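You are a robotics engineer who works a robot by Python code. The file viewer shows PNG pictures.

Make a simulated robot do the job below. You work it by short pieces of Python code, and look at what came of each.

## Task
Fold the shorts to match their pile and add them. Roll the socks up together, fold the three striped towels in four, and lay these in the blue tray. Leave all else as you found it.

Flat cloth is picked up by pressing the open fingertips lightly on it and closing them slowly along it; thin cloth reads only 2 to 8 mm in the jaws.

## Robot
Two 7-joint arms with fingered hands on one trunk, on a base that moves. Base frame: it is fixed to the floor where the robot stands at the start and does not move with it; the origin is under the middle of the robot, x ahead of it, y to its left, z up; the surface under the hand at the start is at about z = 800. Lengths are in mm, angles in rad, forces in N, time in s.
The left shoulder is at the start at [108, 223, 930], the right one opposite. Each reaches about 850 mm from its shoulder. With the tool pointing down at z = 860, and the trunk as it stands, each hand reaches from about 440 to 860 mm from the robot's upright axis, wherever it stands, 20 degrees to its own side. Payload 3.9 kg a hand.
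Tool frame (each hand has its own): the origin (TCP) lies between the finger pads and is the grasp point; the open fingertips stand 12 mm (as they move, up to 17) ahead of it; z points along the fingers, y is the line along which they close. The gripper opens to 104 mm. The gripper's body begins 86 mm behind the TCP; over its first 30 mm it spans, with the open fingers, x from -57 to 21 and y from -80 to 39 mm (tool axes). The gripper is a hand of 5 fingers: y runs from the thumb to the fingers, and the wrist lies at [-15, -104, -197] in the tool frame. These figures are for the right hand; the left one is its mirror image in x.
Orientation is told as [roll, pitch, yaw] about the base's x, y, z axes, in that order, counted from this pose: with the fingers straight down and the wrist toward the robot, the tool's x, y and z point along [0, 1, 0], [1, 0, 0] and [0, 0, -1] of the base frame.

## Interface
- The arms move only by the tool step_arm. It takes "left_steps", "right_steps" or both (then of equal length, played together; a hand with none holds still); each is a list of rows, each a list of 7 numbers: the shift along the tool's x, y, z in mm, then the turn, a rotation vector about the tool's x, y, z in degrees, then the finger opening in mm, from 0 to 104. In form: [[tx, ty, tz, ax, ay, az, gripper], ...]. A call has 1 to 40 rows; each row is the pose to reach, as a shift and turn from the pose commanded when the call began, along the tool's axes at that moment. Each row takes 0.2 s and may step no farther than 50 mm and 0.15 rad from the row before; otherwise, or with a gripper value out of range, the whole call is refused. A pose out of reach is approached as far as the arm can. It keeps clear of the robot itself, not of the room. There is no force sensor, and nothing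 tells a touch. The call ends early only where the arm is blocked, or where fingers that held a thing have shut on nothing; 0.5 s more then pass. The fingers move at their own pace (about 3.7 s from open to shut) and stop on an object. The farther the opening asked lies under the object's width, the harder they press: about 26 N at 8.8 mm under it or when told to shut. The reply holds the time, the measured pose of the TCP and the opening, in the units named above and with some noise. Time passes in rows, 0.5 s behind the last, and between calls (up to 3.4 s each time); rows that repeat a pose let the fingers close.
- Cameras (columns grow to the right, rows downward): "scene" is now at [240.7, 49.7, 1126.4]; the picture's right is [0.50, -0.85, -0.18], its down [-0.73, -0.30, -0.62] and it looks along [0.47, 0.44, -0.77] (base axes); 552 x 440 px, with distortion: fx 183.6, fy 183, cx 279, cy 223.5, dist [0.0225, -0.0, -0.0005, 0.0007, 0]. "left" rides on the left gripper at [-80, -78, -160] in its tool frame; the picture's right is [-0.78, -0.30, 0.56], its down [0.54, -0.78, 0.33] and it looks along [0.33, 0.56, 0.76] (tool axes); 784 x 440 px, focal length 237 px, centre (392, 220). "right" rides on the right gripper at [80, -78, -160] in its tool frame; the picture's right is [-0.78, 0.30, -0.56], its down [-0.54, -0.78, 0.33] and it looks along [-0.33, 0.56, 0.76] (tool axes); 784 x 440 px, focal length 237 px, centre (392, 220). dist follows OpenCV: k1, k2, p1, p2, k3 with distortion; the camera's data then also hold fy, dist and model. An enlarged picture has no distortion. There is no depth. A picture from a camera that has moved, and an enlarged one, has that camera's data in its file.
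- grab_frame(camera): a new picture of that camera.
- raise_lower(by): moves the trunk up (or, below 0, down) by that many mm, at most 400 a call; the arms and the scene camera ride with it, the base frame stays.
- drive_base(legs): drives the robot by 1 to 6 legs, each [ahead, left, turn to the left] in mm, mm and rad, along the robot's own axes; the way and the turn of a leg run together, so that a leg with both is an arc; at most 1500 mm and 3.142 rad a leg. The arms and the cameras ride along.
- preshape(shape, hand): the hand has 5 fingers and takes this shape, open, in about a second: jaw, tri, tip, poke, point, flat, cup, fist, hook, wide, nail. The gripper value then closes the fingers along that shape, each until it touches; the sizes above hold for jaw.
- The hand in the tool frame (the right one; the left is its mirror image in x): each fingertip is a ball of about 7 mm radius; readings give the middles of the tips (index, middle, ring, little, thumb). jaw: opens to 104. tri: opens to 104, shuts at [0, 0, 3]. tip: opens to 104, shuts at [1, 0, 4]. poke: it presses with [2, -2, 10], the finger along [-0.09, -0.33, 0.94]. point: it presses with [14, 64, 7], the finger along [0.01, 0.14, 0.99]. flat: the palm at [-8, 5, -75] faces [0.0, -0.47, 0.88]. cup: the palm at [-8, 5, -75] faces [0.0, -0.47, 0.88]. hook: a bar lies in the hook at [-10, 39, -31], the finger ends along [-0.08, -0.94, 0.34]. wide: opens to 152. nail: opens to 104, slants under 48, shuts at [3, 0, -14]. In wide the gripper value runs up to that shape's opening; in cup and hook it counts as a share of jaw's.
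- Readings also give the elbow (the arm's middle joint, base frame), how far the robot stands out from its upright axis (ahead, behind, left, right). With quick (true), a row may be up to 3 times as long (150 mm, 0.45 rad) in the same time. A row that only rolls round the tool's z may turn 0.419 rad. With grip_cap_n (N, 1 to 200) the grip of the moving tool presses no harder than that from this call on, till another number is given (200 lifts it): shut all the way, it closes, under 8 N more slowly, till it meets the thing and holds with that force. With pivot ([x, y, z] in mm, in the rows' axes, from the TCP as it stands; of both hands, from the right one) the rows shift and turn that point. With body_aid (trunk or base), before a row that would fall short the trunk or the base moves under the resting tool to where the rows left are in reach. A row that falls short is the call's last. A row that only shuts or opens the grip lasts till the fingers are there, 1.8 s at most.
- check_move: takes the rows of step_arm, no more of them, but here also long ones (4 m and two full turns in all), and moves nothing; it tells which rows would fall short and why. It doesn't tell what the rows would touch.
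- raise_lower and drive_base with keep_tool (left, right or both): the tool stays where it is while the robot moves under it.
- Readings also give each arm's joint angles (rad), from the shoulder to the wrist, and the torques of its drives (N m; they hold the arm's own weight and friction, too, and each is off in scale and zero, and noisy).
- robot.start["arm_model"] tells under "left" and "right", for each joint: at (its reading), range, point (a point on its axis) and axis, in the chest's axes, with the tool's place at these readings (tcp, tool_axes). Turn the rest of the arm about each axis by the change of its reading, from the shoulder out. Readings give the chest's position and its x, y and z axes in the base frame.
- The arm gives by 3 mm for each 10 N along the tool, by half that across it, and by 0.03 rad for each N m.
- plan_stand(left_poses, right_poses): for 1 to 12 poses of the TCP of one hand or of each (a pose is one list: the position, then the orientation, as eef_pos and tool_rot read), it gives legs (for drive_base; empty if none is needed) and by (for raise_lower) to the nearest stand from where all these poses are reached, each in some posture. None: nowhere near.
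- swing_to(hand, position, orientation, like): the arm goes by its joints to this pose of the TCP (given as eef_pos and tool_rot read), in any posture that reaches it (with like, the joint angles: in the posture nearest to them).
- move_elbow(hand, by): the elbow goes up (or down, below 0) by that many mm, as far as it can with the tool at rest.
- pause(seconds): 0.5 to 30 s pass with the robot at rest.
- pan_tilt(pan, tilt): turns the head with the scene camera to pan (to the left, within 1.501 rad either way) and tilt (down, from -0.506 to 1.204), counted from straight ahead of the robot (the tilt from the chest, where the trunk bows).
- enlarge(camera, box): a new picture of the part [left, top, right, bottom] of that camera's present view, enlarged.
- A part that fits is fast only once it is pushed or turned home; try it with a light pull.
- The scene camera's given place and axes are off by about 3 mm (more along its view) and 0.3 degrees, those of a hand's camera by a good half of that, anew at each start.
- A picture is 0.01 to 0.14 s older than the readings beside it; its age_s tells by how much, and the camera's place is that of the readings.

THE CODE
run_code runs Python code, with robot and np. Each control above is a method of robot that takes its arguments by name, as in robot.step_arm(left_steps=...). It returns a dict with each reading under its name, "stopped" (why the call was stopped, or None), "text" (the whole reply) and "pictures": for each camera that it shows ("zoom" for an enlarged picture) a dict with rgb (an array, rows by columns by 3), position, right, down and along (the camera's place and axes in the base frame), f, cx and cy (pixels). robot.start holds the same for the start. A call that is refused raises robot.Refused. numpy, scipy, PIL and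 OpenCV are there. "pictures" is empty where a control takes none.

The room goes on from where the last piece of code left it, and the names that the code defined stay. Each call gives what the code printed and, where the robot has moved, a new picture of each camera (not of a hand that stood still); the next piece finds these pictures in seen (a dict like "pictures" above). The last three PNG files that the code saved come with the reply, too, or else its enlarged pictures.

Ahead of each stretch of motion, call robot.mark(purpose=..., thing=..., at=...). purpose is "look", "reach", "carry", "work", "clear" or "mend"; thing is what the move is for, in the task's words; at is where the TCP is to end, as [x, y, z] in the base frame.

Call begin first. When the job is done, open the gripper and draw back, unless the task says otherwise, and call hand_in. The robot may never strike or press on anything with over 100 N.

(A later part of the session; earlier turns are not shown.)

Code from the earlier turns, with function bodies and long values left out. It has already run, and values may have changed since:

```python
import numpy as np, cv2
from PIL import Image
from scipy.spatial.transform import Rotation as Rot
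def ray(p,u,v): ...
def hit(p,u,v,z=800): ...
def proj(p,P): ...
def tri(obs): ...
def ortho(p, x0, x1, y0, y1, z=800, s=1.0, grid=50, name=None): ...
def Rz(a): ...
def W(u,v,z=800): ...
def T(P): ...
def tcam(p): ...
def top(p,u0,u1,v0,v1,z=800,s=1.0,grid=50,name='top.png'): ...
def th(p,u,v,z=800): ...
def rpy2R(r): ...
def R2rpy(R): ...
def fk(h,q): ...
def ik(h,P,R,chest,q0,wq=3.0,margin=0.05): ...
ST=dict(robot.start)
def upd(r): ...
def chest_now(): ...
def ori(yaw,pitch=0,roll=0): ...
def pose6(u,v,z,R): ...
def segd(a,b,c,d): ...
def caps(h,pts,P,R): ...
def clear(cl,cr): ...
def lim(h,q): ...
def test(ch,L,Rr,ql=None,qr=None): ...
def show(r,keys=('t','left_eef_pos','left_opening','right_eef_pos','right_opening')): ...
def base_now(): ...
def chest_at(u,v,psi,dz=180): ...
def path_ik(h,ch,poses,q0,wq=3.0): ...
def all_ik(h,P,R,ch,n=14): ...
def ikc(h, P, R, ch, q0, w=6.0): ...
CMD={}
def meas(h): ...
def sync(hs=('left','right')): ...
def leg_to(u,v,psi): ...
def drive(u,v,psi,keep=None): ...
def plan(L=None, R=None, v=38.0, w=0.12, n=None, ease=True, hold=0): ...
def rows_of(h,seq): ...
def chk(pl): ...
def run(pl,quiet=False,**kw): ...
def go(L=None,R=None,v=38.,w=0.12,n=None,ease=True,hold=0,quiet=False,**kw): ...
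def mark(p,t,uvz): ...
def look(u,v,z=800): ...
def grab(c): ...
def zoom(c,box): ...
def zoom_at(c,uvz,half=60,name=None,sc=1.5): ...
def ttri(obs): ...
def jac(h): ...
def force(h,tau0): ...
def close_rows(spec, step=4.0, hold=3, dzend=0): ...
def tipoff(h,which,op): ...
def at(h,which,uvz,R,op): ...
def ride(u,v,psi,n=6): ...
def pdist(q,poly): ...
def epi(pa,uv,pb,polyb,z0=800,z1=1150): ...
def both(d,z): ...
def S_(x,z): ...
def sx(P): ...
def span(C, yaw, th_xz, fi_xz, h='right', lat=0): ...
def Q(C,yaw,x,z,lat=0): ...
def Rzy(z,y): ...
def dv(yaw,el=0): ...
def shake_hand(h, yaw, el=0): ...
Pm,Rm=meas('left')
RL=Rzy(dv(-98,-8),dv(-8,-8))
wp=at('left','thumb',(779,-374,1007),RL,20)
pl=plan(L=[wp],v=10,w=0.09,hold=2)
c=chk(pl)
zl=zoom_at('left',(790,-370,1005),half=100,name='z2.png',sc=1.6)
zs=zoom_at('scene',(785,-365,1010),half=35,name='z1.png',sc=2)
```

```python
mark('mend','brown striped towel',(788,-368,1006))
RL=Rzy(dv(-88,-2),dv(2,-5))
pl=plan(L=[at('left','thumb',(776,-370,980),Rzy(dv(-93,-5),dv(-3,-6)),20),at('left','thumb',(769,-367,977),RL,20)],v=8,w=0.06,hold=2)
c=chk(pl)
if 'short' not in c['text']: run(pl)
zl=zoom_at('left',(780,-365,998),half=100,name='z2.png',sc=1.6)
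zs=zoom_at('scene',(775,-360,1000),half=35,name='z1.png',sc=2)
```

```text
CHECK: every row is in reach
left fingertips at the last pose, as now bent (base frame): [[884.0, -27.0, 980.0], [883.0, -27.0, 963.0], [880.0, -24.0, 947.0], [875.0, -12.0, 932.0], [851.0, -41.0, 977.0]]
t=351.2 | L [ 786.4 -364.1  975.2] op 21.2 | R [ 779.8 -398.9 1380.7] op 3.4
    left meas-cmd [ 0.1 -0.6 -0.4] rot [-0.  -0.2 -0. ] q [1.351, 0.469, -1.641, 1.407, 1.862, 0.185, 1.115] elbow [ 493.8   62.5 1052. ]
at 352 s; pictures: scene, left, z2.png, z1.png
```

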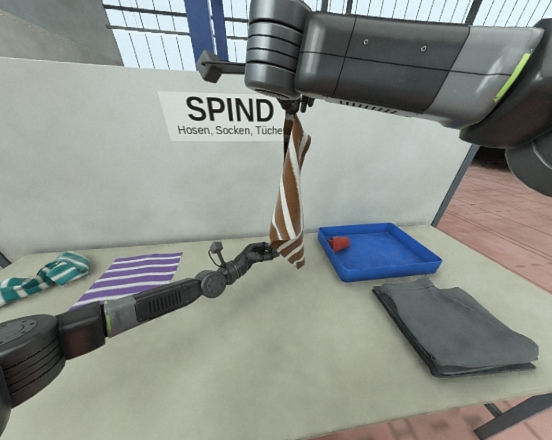

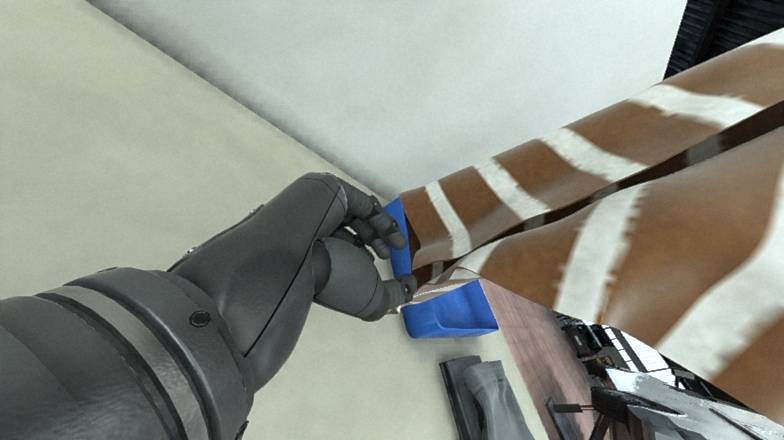

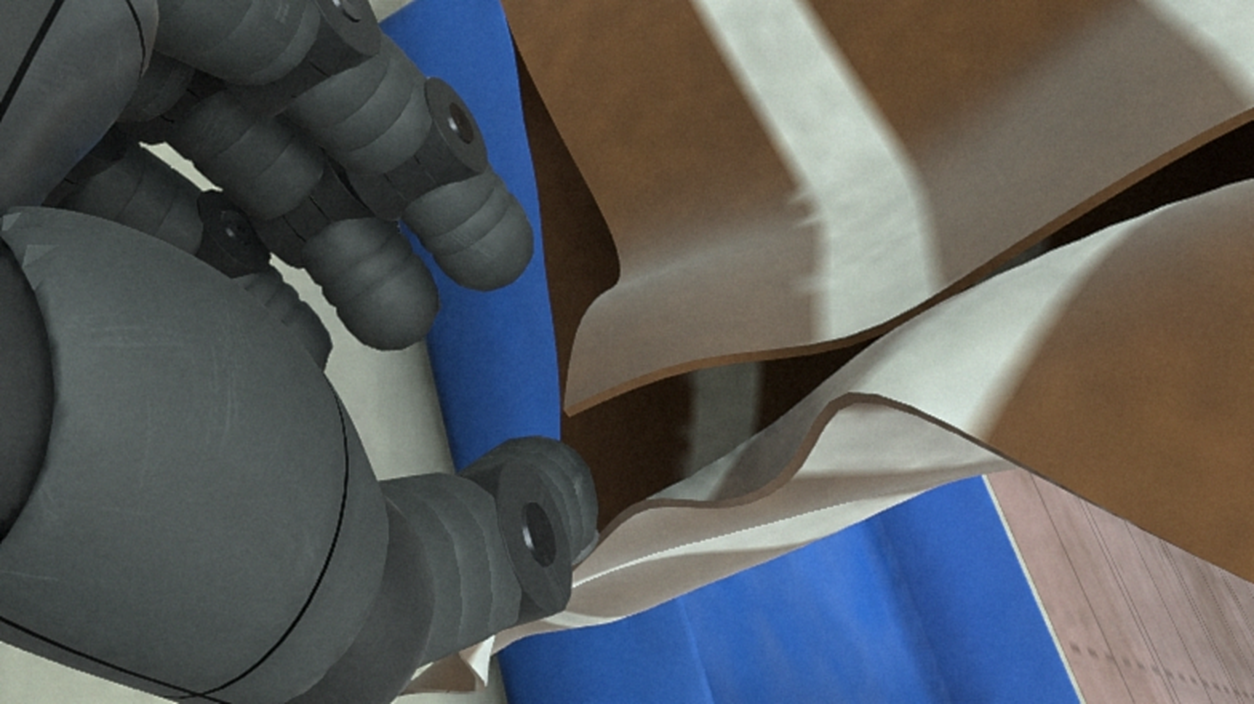

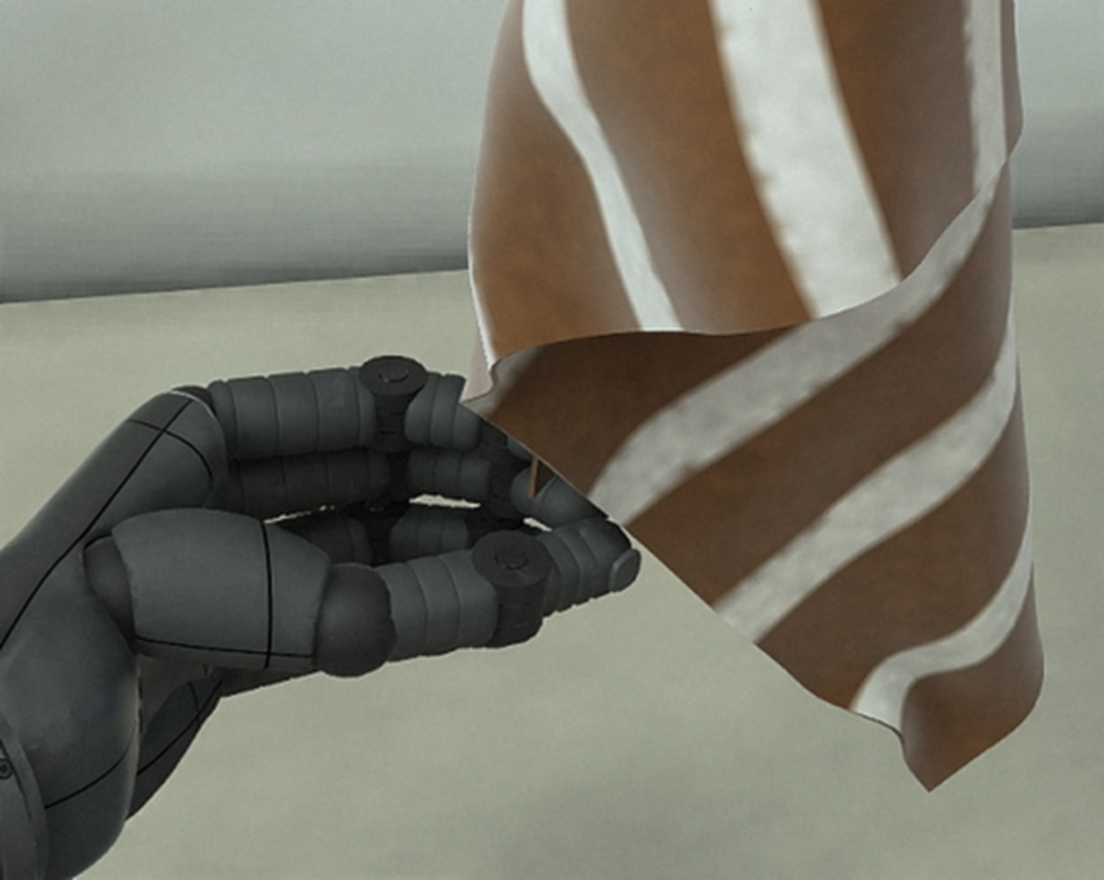

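```python
Pm,Rm=meas('left')
B,e=ttri([(zs,531/2,497/2),(zl,567/1.6,413/1.6)]); print('B',B,e,(Rm.T@(W(*B)-Pm)).round(1))
for nm,(u,v) in dict(b1=(580,320),kink=(620,272),b3=(510,20),dc=(650,505),dc0=(590,550)).items():
    for z in (992,998,1005):
        X=hit(zl,u/1.6,v/1.6,z); print(nm,z,T(X),(Rm.T@(X-Pm)).round(1))
# edge 2 at the first stripe; DC edge
print(epi(zs,(600/2,500/2),zl,np.array([(575,585),(600,540),(650,505),(740,502),(790,475),(840,402)])/1.6))
print(epi(zs,(540/2,457/2),zl,np.array([(575,585),(600,540),(650,505),(740,502),(790,475),(840,402)])/1.6))
print(epi(zs,(466/2,402/2),zl,np.array([(575,585),(600,540),(650,505),(740,502),(790,475),(840,402),(880,398)])/1.6))
```

```text
B [ 771.9 -353.7  992.4] [0.9 0.9] [-15.6 -15.5 -11.5]
b1 992 [ 788.2 -366.4  992. ] [-17.    0.3   1.8]
b1 998 [ 782.  -353.9  998. ] [-22.   -5.9 -11.2]
b1 1005 [ 774.8 -339.2 1005. ] [-28.  -13.1 -26.3]
kink 992 [ 800.2 -383.1  992. ] [-18.5  11.6  18.9]
kink 998 [ 793.  -369.2  998. ] [-23.4   4.5   4.6]
kink 1005 [ 784.7 -353.  1005. ] [-29.2  -3.8 -12.1]
b3 992 [ 839.9 -372.6  992. ] [-21.5  51.6   9.8]
b3 998 [ 829.6 -359.6  998. ] [-26.2  41.3  -3.8]
b3 1005 [ 817.6 -344.3 1005. ] [-31.7  29.3 -19.7]
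dc 992 [ 764.4 -370.5  992. ] [-15.  -23.5   5. ]
dc 998 [ 760.2 -357.6  998. ] [-20.3 -27.8  -8.2]
dc 1005 [ 755.2 -342.6 1005. ] [-26.4 -32.8 -23.6]
dc0 992 [ 756.7 -352.5  992. ] [-13.9 -30.6 -13.2]
dc0 998 [ 753.  -341.1  998. ] [-19.2 -34.4 -24.9]
dc0 1005 [ 748.7 -327.7 1005. ] [-25.4 -38.7 -38.6]
[(array([ 763., -367.,  997.]), array([421., 314.]))]
[(array([ 756., -354., 1014.]), array([484., 300.]))]
[(array([ 755., -339., 1030.]), array([541., 250.]))]
at 352 s; pictures: none, as the robot has not moved
```

```python
pl=plan(L=[at('left','thumb',(774,-371,992),RL,20),at('left','thumb',(777,-373,1008),RL,20)],v=6,w=0.06,ease=False)
run(pl)
zl=zoom_at('left',(785,-368,1005),half=100,name='z2.png',sc=1.6)
zs=zoom_at('scene',(775,-360,1000),half=35,name='z1.png',sc=2)
```

```text
t=353.7 | L [ 794.5 -370.5 1006.5] op 21.2 | R [ 779.8 -399.1 1380.8] op 3.4
    left meas-cmd [ 0.2 -0.9 -0.1] rot [-0.  -0.2 -0. ] q [1.449, 0.456, -1.693, 1.408, 2.0, 0.18, 1.065] elbow [ 502.6   57.7 1080. ]
at 355 s; pictures: scene, left, z2.png, z1.png
```

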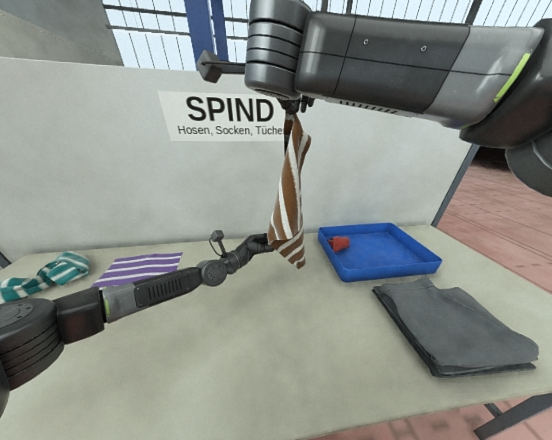

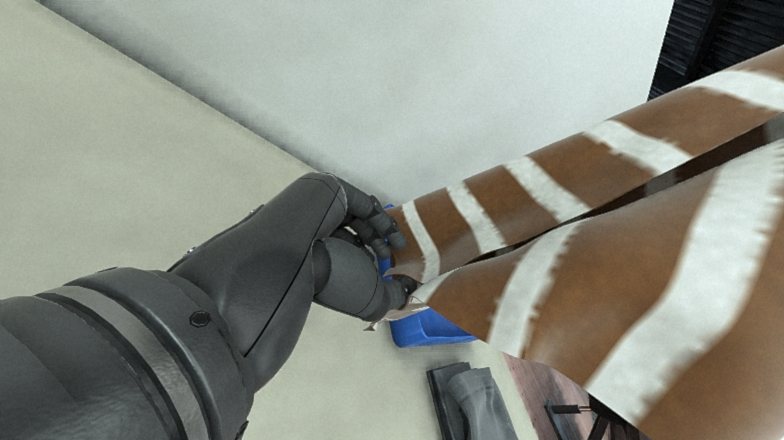

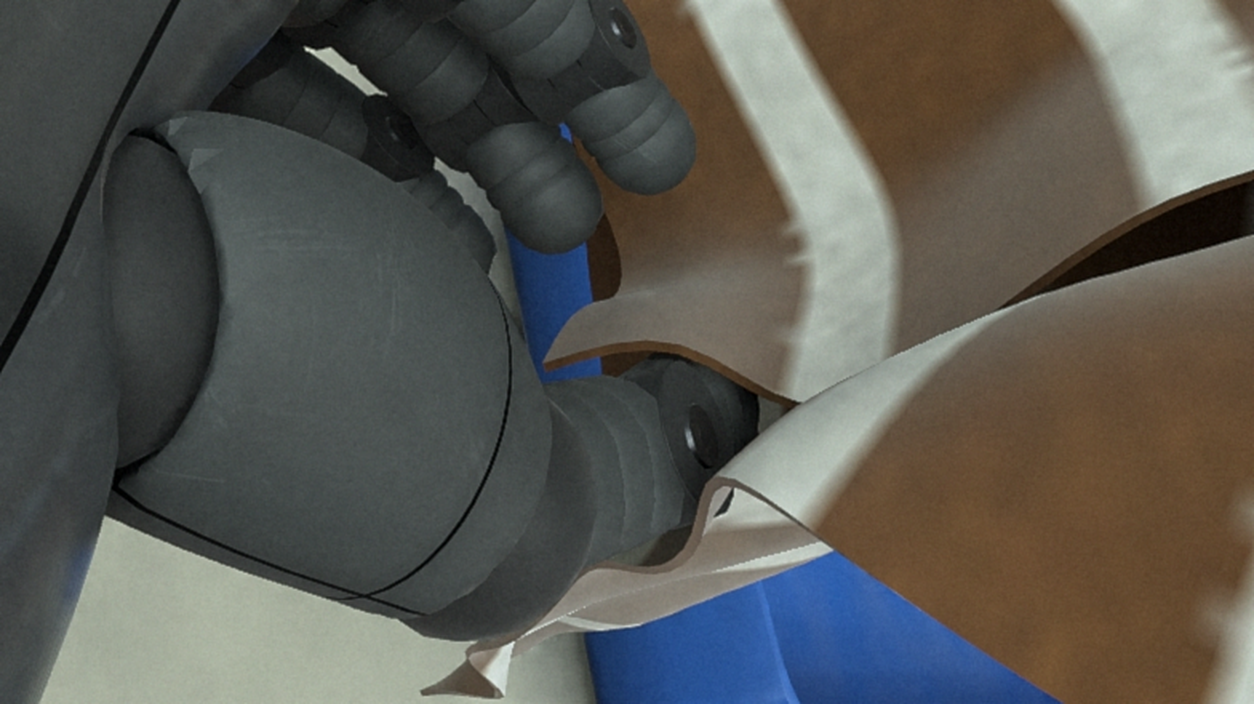

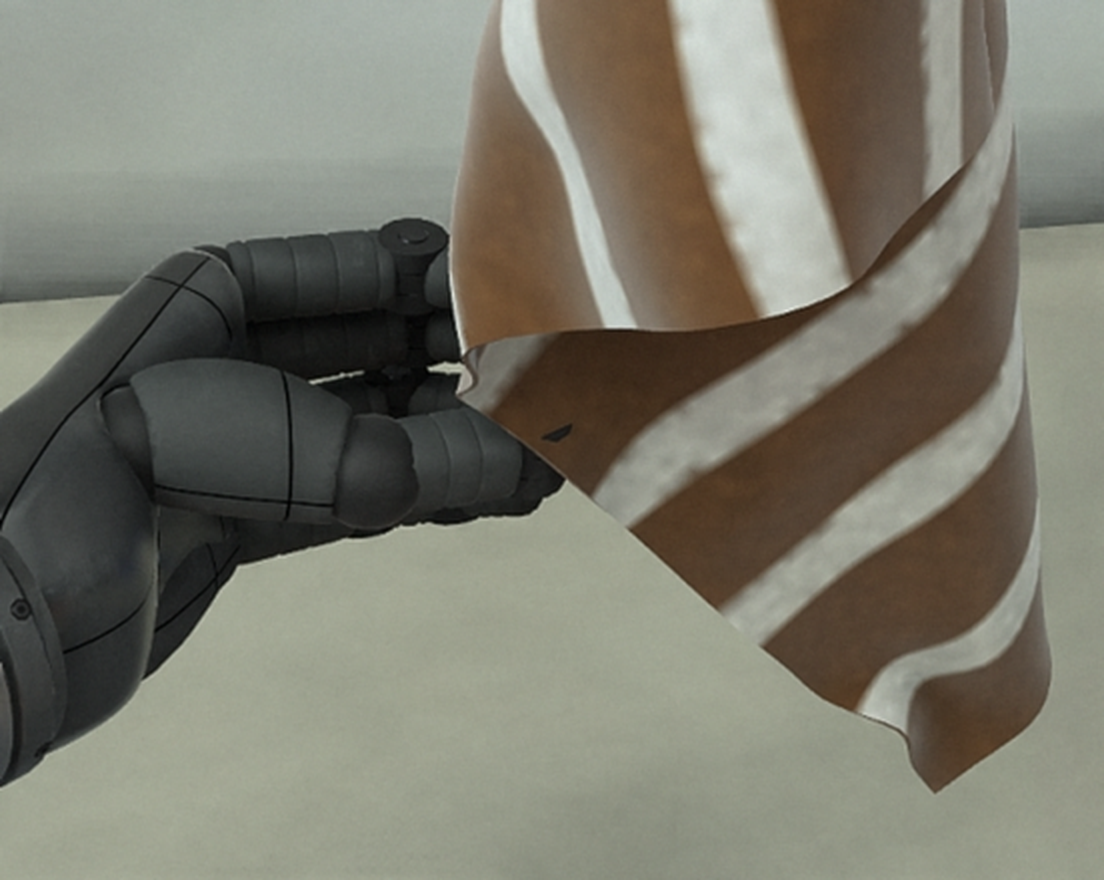

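```python
p0=T(CMD['left'][0]); p1=p0+np.array([-6,-1.5,1.5])
run(close_rows({'left':(p0,p1,RL)},step=4,hold=2))
zl=zoom_at('left',(785,-368,1005),half=100,name='z2.png',sc=1.6)
print(ST['left_fingertips'])
```

```text
t=357.0 | L [ 788.7 -371.3 1007.9] op 0.0 | R [ 779.8 -399.  1380.8] op 3.4
    left meas-cmd [ 0.4 -0.2 -0.2] rot [-0.  -0.2 -0. ] q [1.48, 0.461, -1.738, 1.438, 2.061, 0.215, 1.035] elbow [ 503.4   59.6 1088. ]
[[-6.3, 3.7, 4.2], [11.4, 3.0, 3.7], [27.3, 0.0, 0.2], [42.2, 2.4, -11.7], [2.2, -8.2, 4.4]]
at 358 s; pictures: scene, left, z2.png
```

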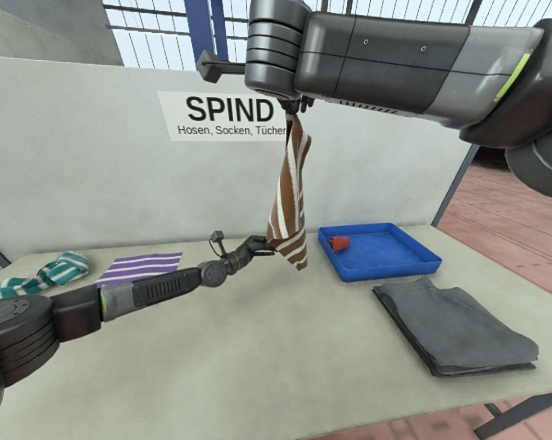

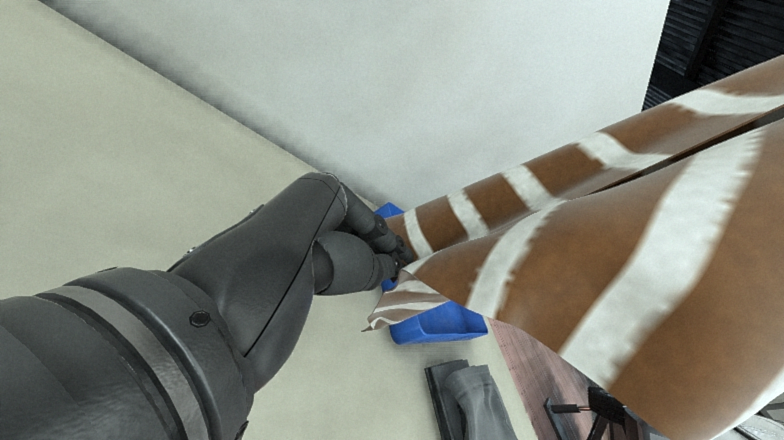

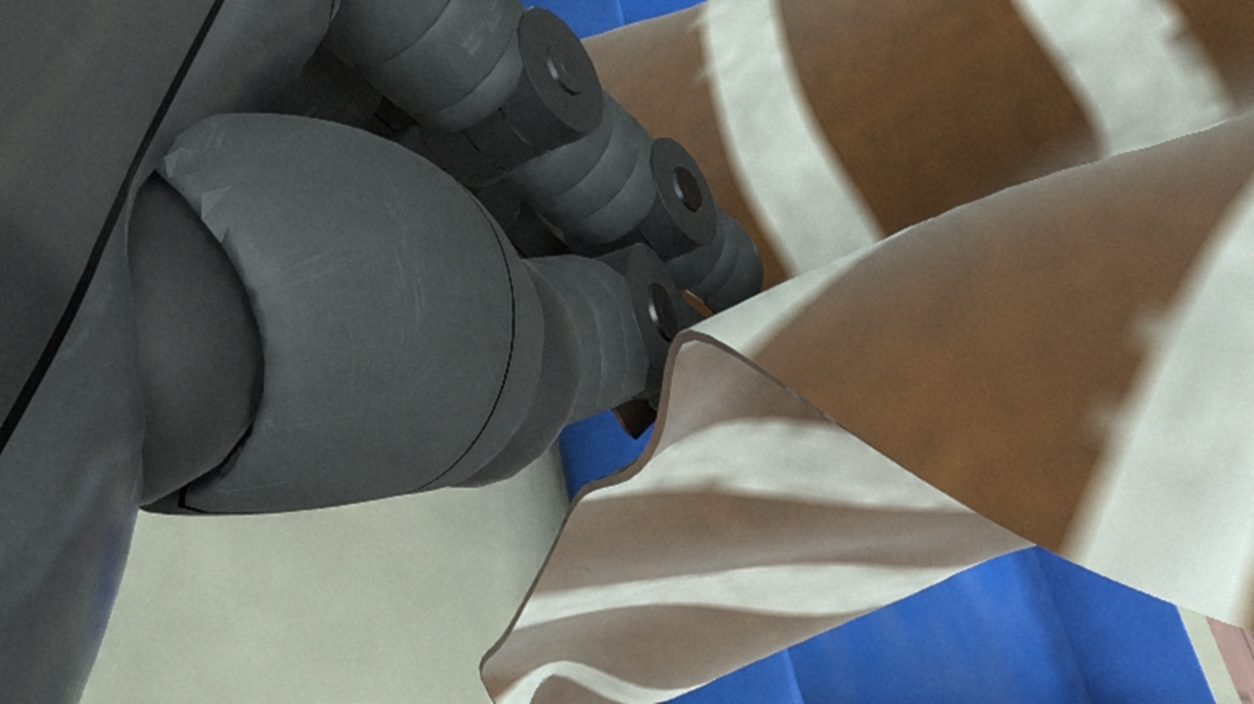

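```python
from scipy.spatial.transform import Slerp
def mix(Ra,Rb,t): return Slerp([0,1],Rot.from_matrix(np.array([Ra,Rb])))(t).as_matrix()
RLf=ori(0,15); RRf=ori(-48,14); RL0=CMD['left'][1]; RR0=CMD['right'][1]
mark('work','brown striped towel',(800,-110,1150))
pl=plan(L=[((800,-295,1022),mix(RL0,RLf,.15),0),((803,-180,1085),mix(RL0,RLf,.5),0),((800,-122,1130),mix(RL0,RLf,.8),0),((800,-110,1150),RLf,0)],
        R=[((785,-420,1358),mix(RR0,RRf,.1),0),((792,-455,1310),mix(RR0,RRf,.35),0),((797,-468,1225),mix(RR0,RRf,.7),0),((800,-470,1150),RRf,0)],v=26,w=0.1)
print([round(np.linalg.norm(a[0]-b[0])) for a,b in zip(pl['left'],pl['right'])])
c=chk(pl)
if 'short' not in c['text']:
    run(pl); look(790,-290,950)
za=zoom_at('scene',(800,-290,1000),half=130,name='z1.png',sc=2)
```

```text
[371, 366, 362, 359, 357, 355, 354, 353, 354, 355, 356, 357, 358, 358, 359, 359, 358, 359, 360, 360]
CHECK: every row is in reach
left fingertips at the last pose, as now bent (base frame): [[786.0, 204.0, 1147.0], [779.0, 222.0, 1147.0], [769.0, 234.0, 1150.0], [763.0, 247.0, 1162.0], [778.0, 211.0, 1147.0]]
right fingertips at the last pose, as now bent (base frame): [[932.0, -125.0, 1149.0], [923.0, -136.0, 1149.0], [911.0, -150.0, 1150.0], [905.0, -163.0, 1164.0], [920.0, -123.0, 1151.0]]
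t=364.8 | L [ 800.  -110.4 1149.6] op 0.0 | R [ 800.7 -469.1 1150.3] op 3.1
    left meas-cmd [ 0.  -0.4 -0.4] rot [-0.4  0.1  0. ] q [2.403, 0.597, -2.155, 1.559, 1.429, -0.915, 1.059] elbow [ 416.3  102.7 1324. ]
    right meas-cmd [0.7 0.9 0.3] rot [ 0.  -0.2  0. ] q [2.115, 0.298, -1.782, 1.232, 1.121, -1.752, 1.6] elbow [ 484.4 -592.  1281. ]
at 368 s; pictures: scene, right, left, z1.png
```

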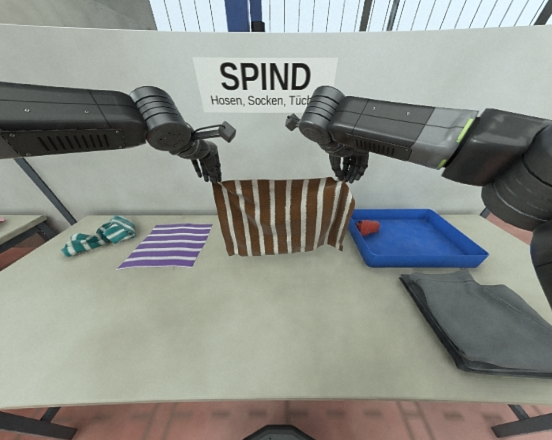

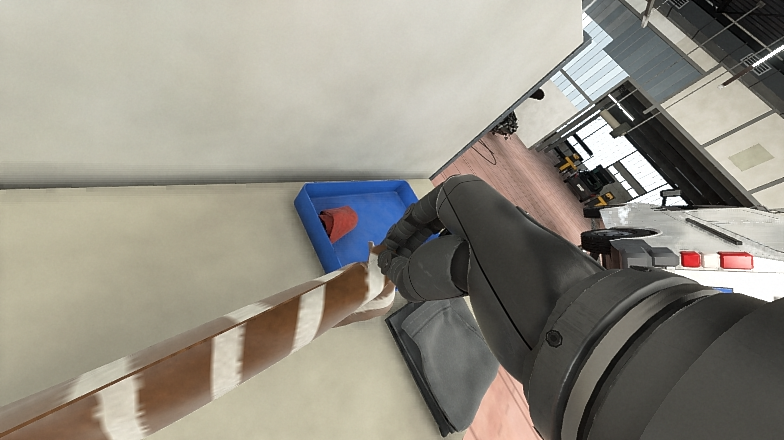

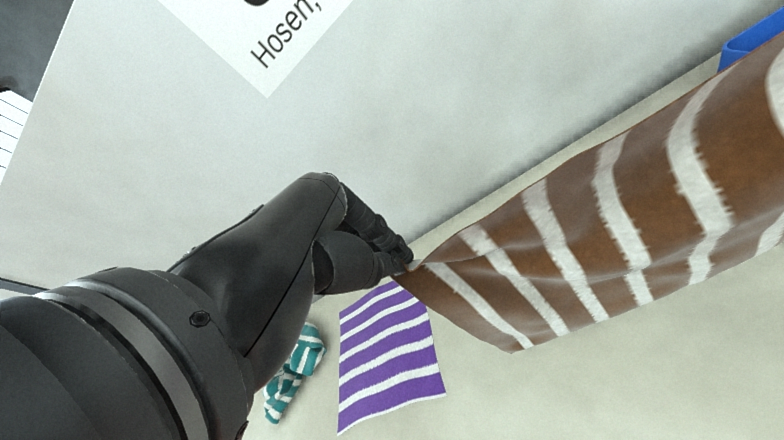

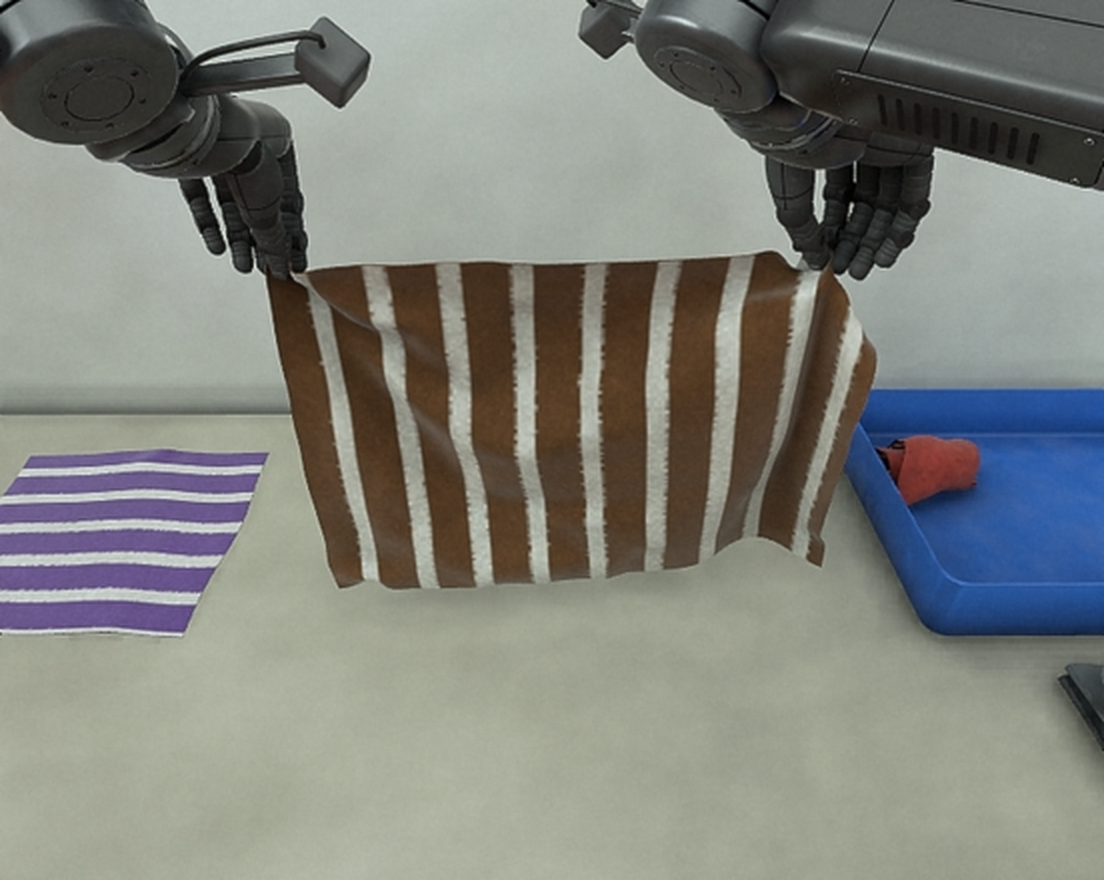

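```python
def hitU(p,u,v,U):
    o,d=ray(p,u,v); o=T(o); d=T(d*1000)/1000; return (o+d*(U-o[0])/d[0]).round(1)
for nm,uv in dict(tl=(268,275),bl=(337,587),bm=(540,582),br=(822,567),tm=(560,265),r=(877,355)).items(): print(nm,hitU(za,uv[0]/2,uv[1]/2,800))
pl_=grab('left')
print(ttri([(za,337/2,587/2),(pl_,511,353)]))
zr=zoom_at('right',(800,-470,1140),half=90,name='z2.png',sc=1.5)
zl=zoom_at('left',(800,-110,1140),half=90,name='z3.png',sc=1.5)
```

```text
tl [ 800.   -93.8 1143.9]
bl [800.  -92.  839.2]
bm [ 800.  -278.5  845. ]
br [ 800.  -533.1  863.1]
tm [ 800.  -295.  1150.9]
r [ 800.  -529.6 1080.4]
(array([ 787.9, -100.4,  852.1]), array([3.6, 3.6]))
at 369 s; pictures: z2.png, z3.png
```

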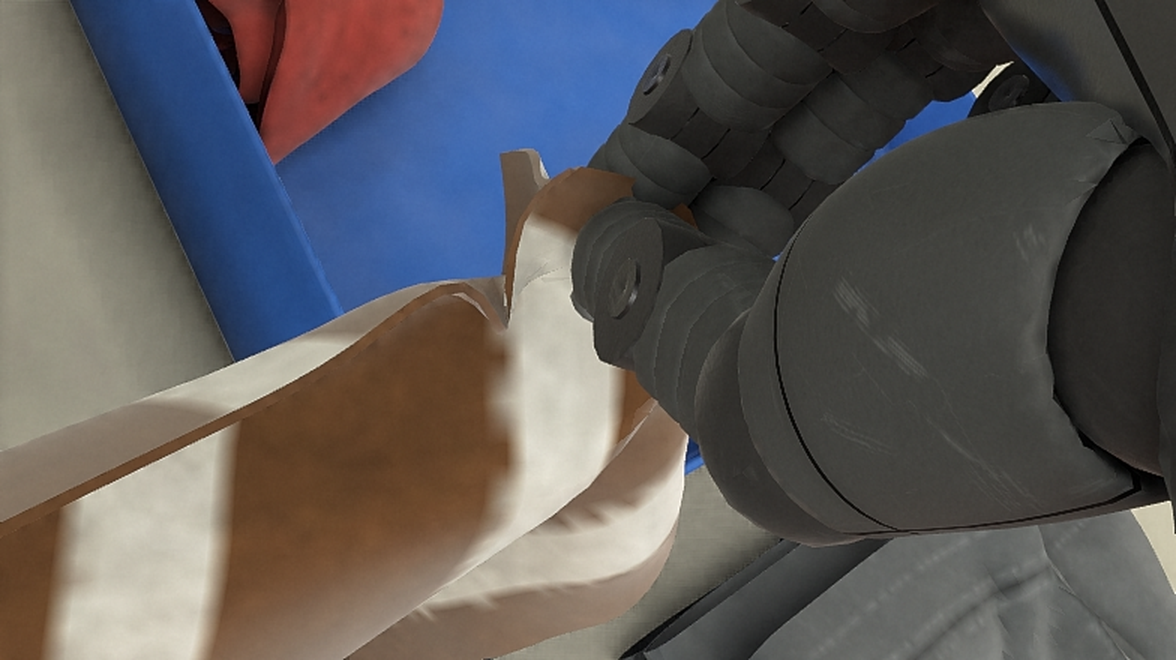

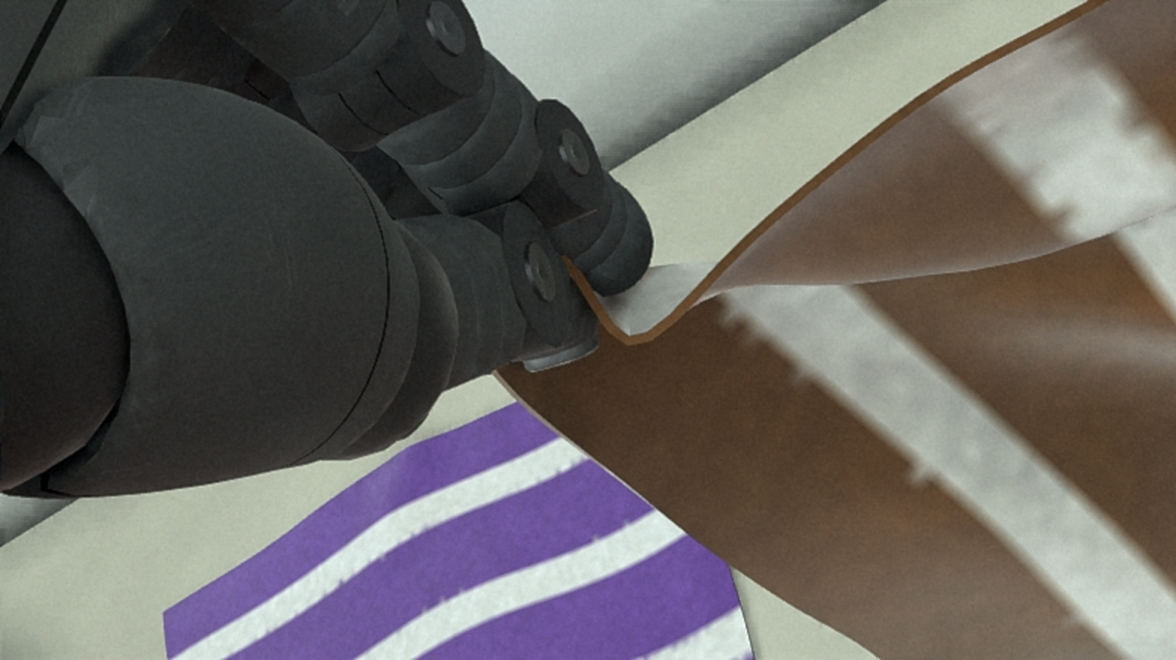

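```python
mark('work','brown striped towel',(645,-110,955))
def both(path,RLs,RRs,vl=-108,vr=-471,op=0):
    return dict(L=[((u,vl,z),r,op) for (u,z),r in zip(path,RLs)],R=[((u,vr,z),r,op) for (u,z),r in zip(path,RRs)])
path=[(805,1118),(775,1075),(715,1015),(645,958)]
pl=plan(**both(path,[ori(0,12),ori(0,8),ori(0,3),ori(0,0)],[ori(-48,12),ori(-48,10),ori(-48,7),ori(-48,5)]),v=20,w=0.1)
c=chk(pl)
if 'short' not in c['text']:
    run(pl); look(720,-290,850)
za=zoom_at('scene',(720,-300,860),half=130,name='z1.png',sc=2)
```

```text
CHECK: every row is in reach
left fingertips at the last pose, as now bent (base frame): [[643.0, 145.0, 954.0], [634.0, 164.0, 954.0], [626.0, 176.0, 958.0], [622.0, 190.0, 970.0], [636.0, 153.0, 955.0]]
right fingertips at the last pose, as now bent (base frame): [[791.0, -187.0, 955.0], [780.0, -197.0, 956.0], [769.0, -211.0, 958.0], [764.0, -225.0, 971.0], [779.0, -184.0, 959.0]]
t=372.6 | L [ 645.1 -108.8  958.2] op 0.0 | R [ 645.9 -470.7  958.5] op 3.1
    left meas-cmd [ 0.1 -0.8  0.2] rot [-0.2 -0.2  0.2] q [2.196, 0.834, -2.171, 2.15, 1.108, -1.07, 1.47] elbow [ 410.5  163.7 1251. ]
    right meas-cmd [0.9 0.3 0.5] rot [-0.1 -0.2  0.2] q [1.951, 0.567, -1.904, 2.014, 1.155, -1.77, 2.22] elbow [ 472.8 -673.9 1219. ]
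at 374 s; pictures: scene, right, left, z1.png
```

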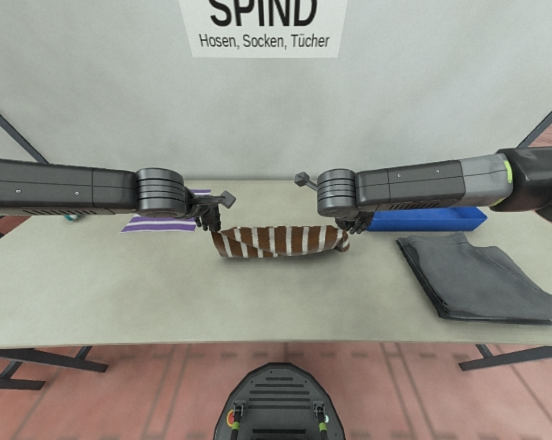

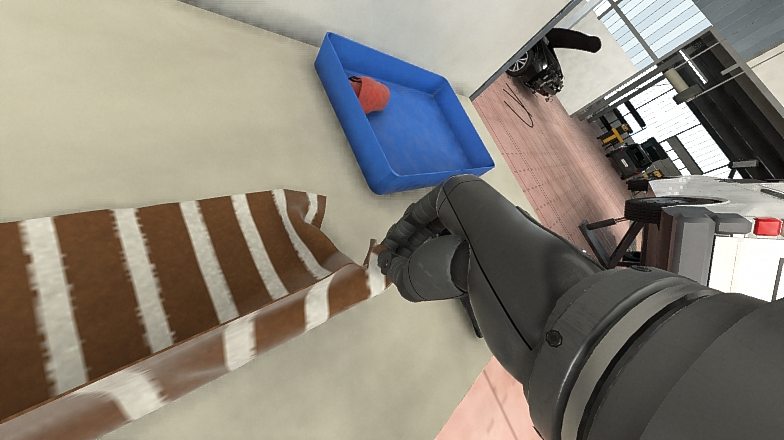

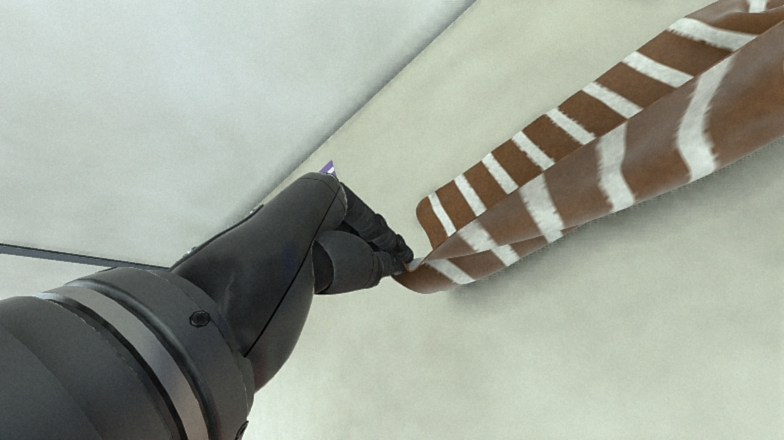

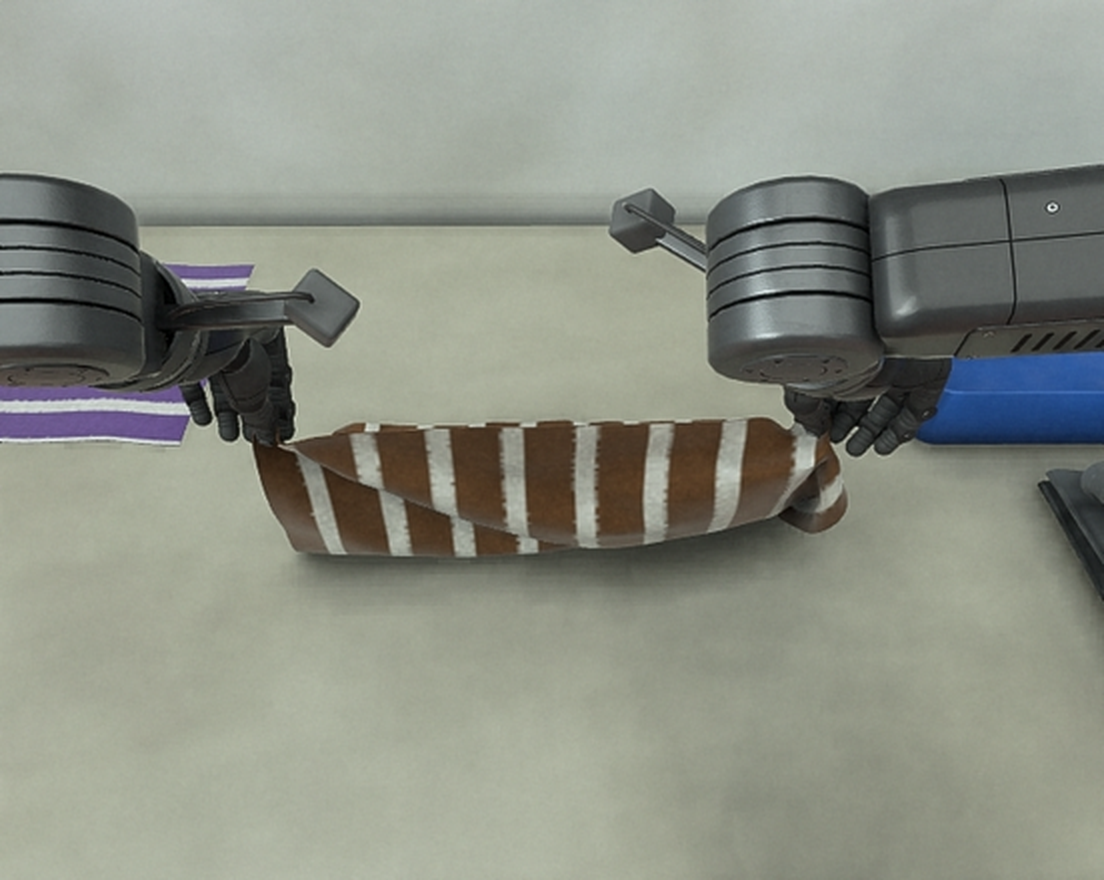

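```python
pr=grab('right'); pl_=grab('left')
zr=zoom('right',[180,150,420,330]); Image.fromarray(zr['rgb']).resize((int(zr['rgb'].shape[1]*1.5),int(zr['rgb'].shape[0]*1.5)),Image.LANCZOS).save('z2.png')
zs=zoom_at('scene',(680,-480,880),half=40,name='z1.png',sc=1.8)
top(pl_,600,900,-600,-40,z=803,s=2,grid=50,name='top.png')
for uv in [(0,225),(110,208),(200,200),(280,190),(326,195),(322,228)]: print(uv,th(pr,*uv,803))
for uv in [(417,207),(430,195),(520,133),(620,63),(700,10)]: print(uv,th(pl_,*uv,803))
```

```text
(0, 225) [ 796.5 -261.   803. ]
(110, 208) [ 801.4 -317.9  803. ]
(200, 200) [ 799.8 -385.2  803. ]
(280, 190) [ 802.2 -474.8  803. ]
(326, 195) [ 785.4 -540.1  803. ]
(322, 228) [ 734.2 -512.7  803. ]
(417, 207) [ 791.5 -100.8  803. ]
(430, 195) [ 796.9 -129.2  803. ]
(520, 133) [ 798.  -283.3  803. ]
(620, 63) [ 800.4 -414.4  803. ]
(700, 10) [ 798.4 -494.9  803. ]
at 374 s; pictures: z2.png, z1.png, top.png
```

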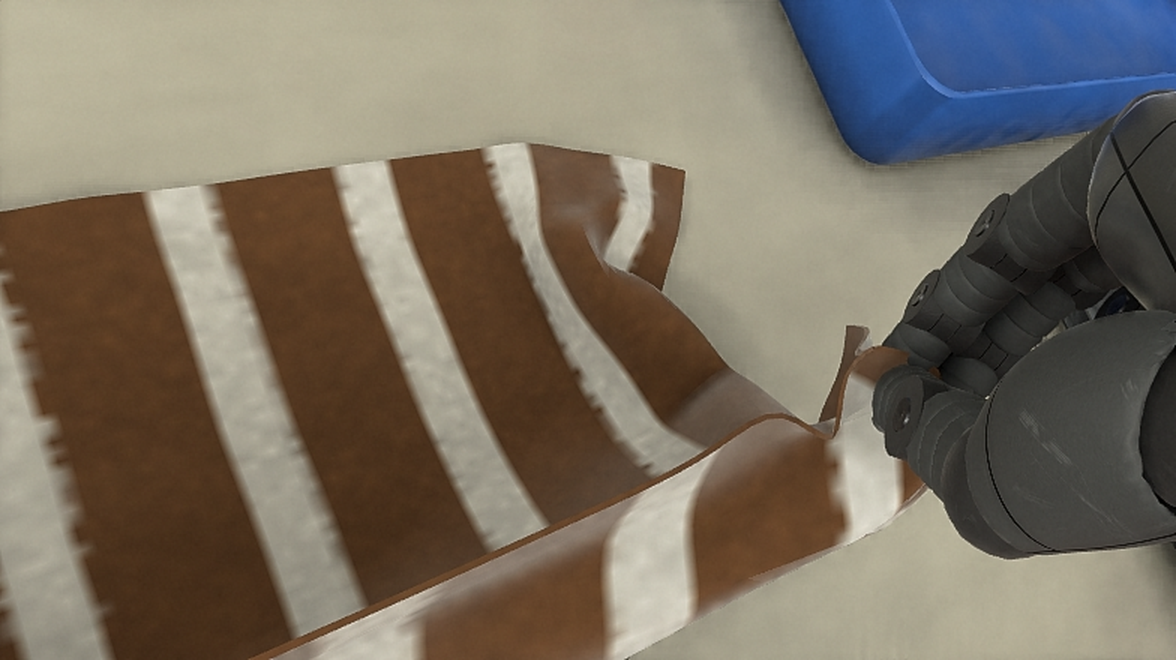

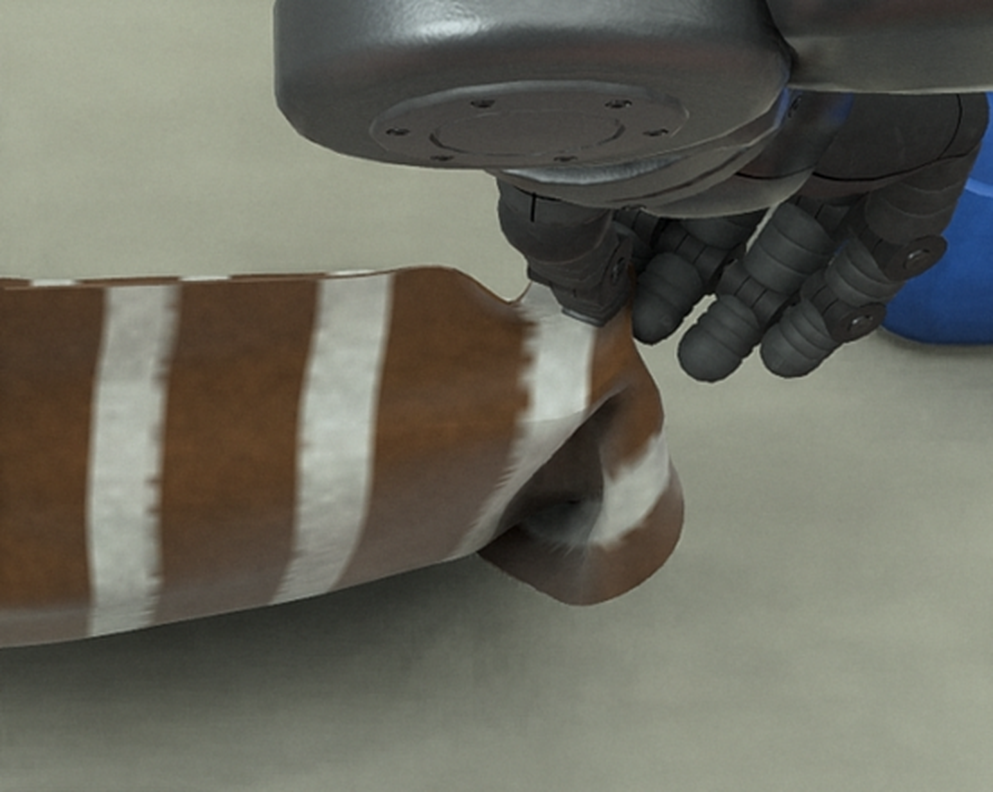

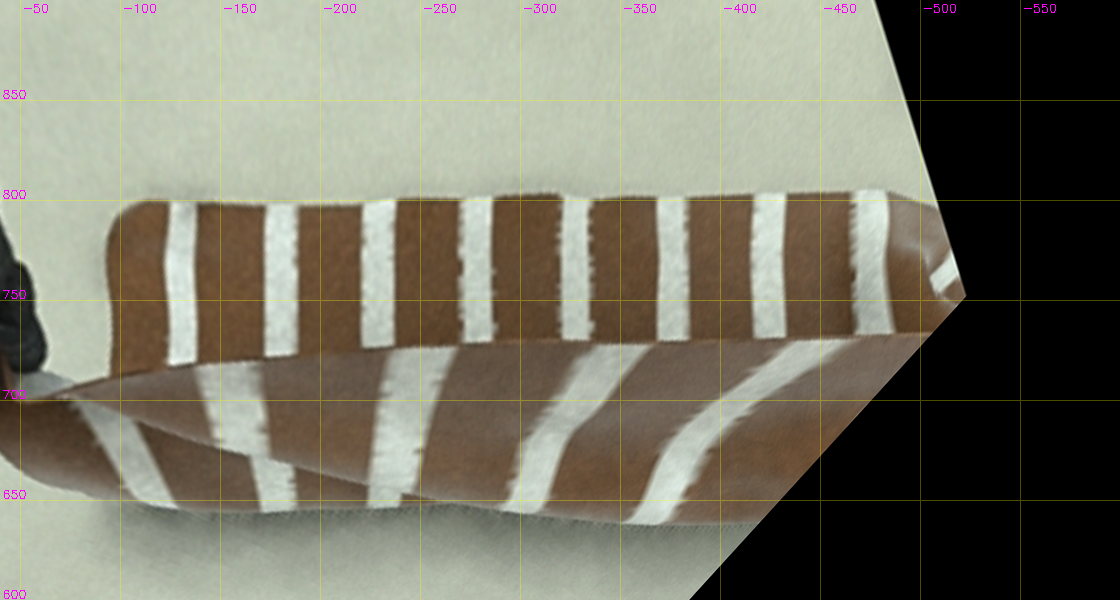

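```python
mark('work','brown striped towel',(785,-109,820))
path=[(695,935),(745,885),(778,838)]
pl=plan(**both(path,[ori(0,-2),ori(0,-4),ori(0,-5)],[ori(-50,4),ori(-52,2),ori(-54,1)],vl=-109,vr=-475),v=16,w=0.1)
c=chk(pl)
if 'short' not in c['text']:
    run(pl)
za=zoom_at('scene',(720,-310,810),half=110,name='z1.png',sc=2)
pr=grab('right'); pl_=grab('left')
Image.fromarray(pr['rgb']).resize((1176,660),Image.LANCZOS).save('r.png'); Image.fromarray(pl_['rgb']).resize((1176,660),Image.LANCZOS).save('l.png')
```

```text
CHECK: every row is in reach
left fingertips at the last pose, as now bent (base frame): [[766.0, 195.0, 833.0], [757.0, 214.0, 833.0], [748.0, 226.0, 838.0], [746.0, 240.0, 850.0], [759.0, 204.0, 836.0]]
right fingertips at the last pose, as now bent (base frame): [[914.0, -140.0, 835.0], [903.0, -149.0, 835.0], [891.0, -162.0, 837.0], [885.0, -176.0, 850.0], [904.0, -136.0, 839.0]]
t=377.4 | L [ 777.8 -109.9  837.9] op 0.0 | R [ 778.5 -474.6  838.4] op 3.1
    left meas-cmd [-0.2 -0.9 -0.1] rot [-0.5  0.1  0.2] q [1.792, 0.574, -2.117, 1.47, 1.201, -0.81, 1.159] elbow [ 489.    94.9 1172. ]
    right meas-cmd [0.5 0.4 0.4] rot [-0.  -0.1  0.1] q [1.662, 0.354, -1.953, 1.312, 1.054, -1.463, 2.018] elbow [ 512.1 -611.2 1139. ]
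at 378 s; pictures: scene, right, left, z1.png, r.png, l.png
```

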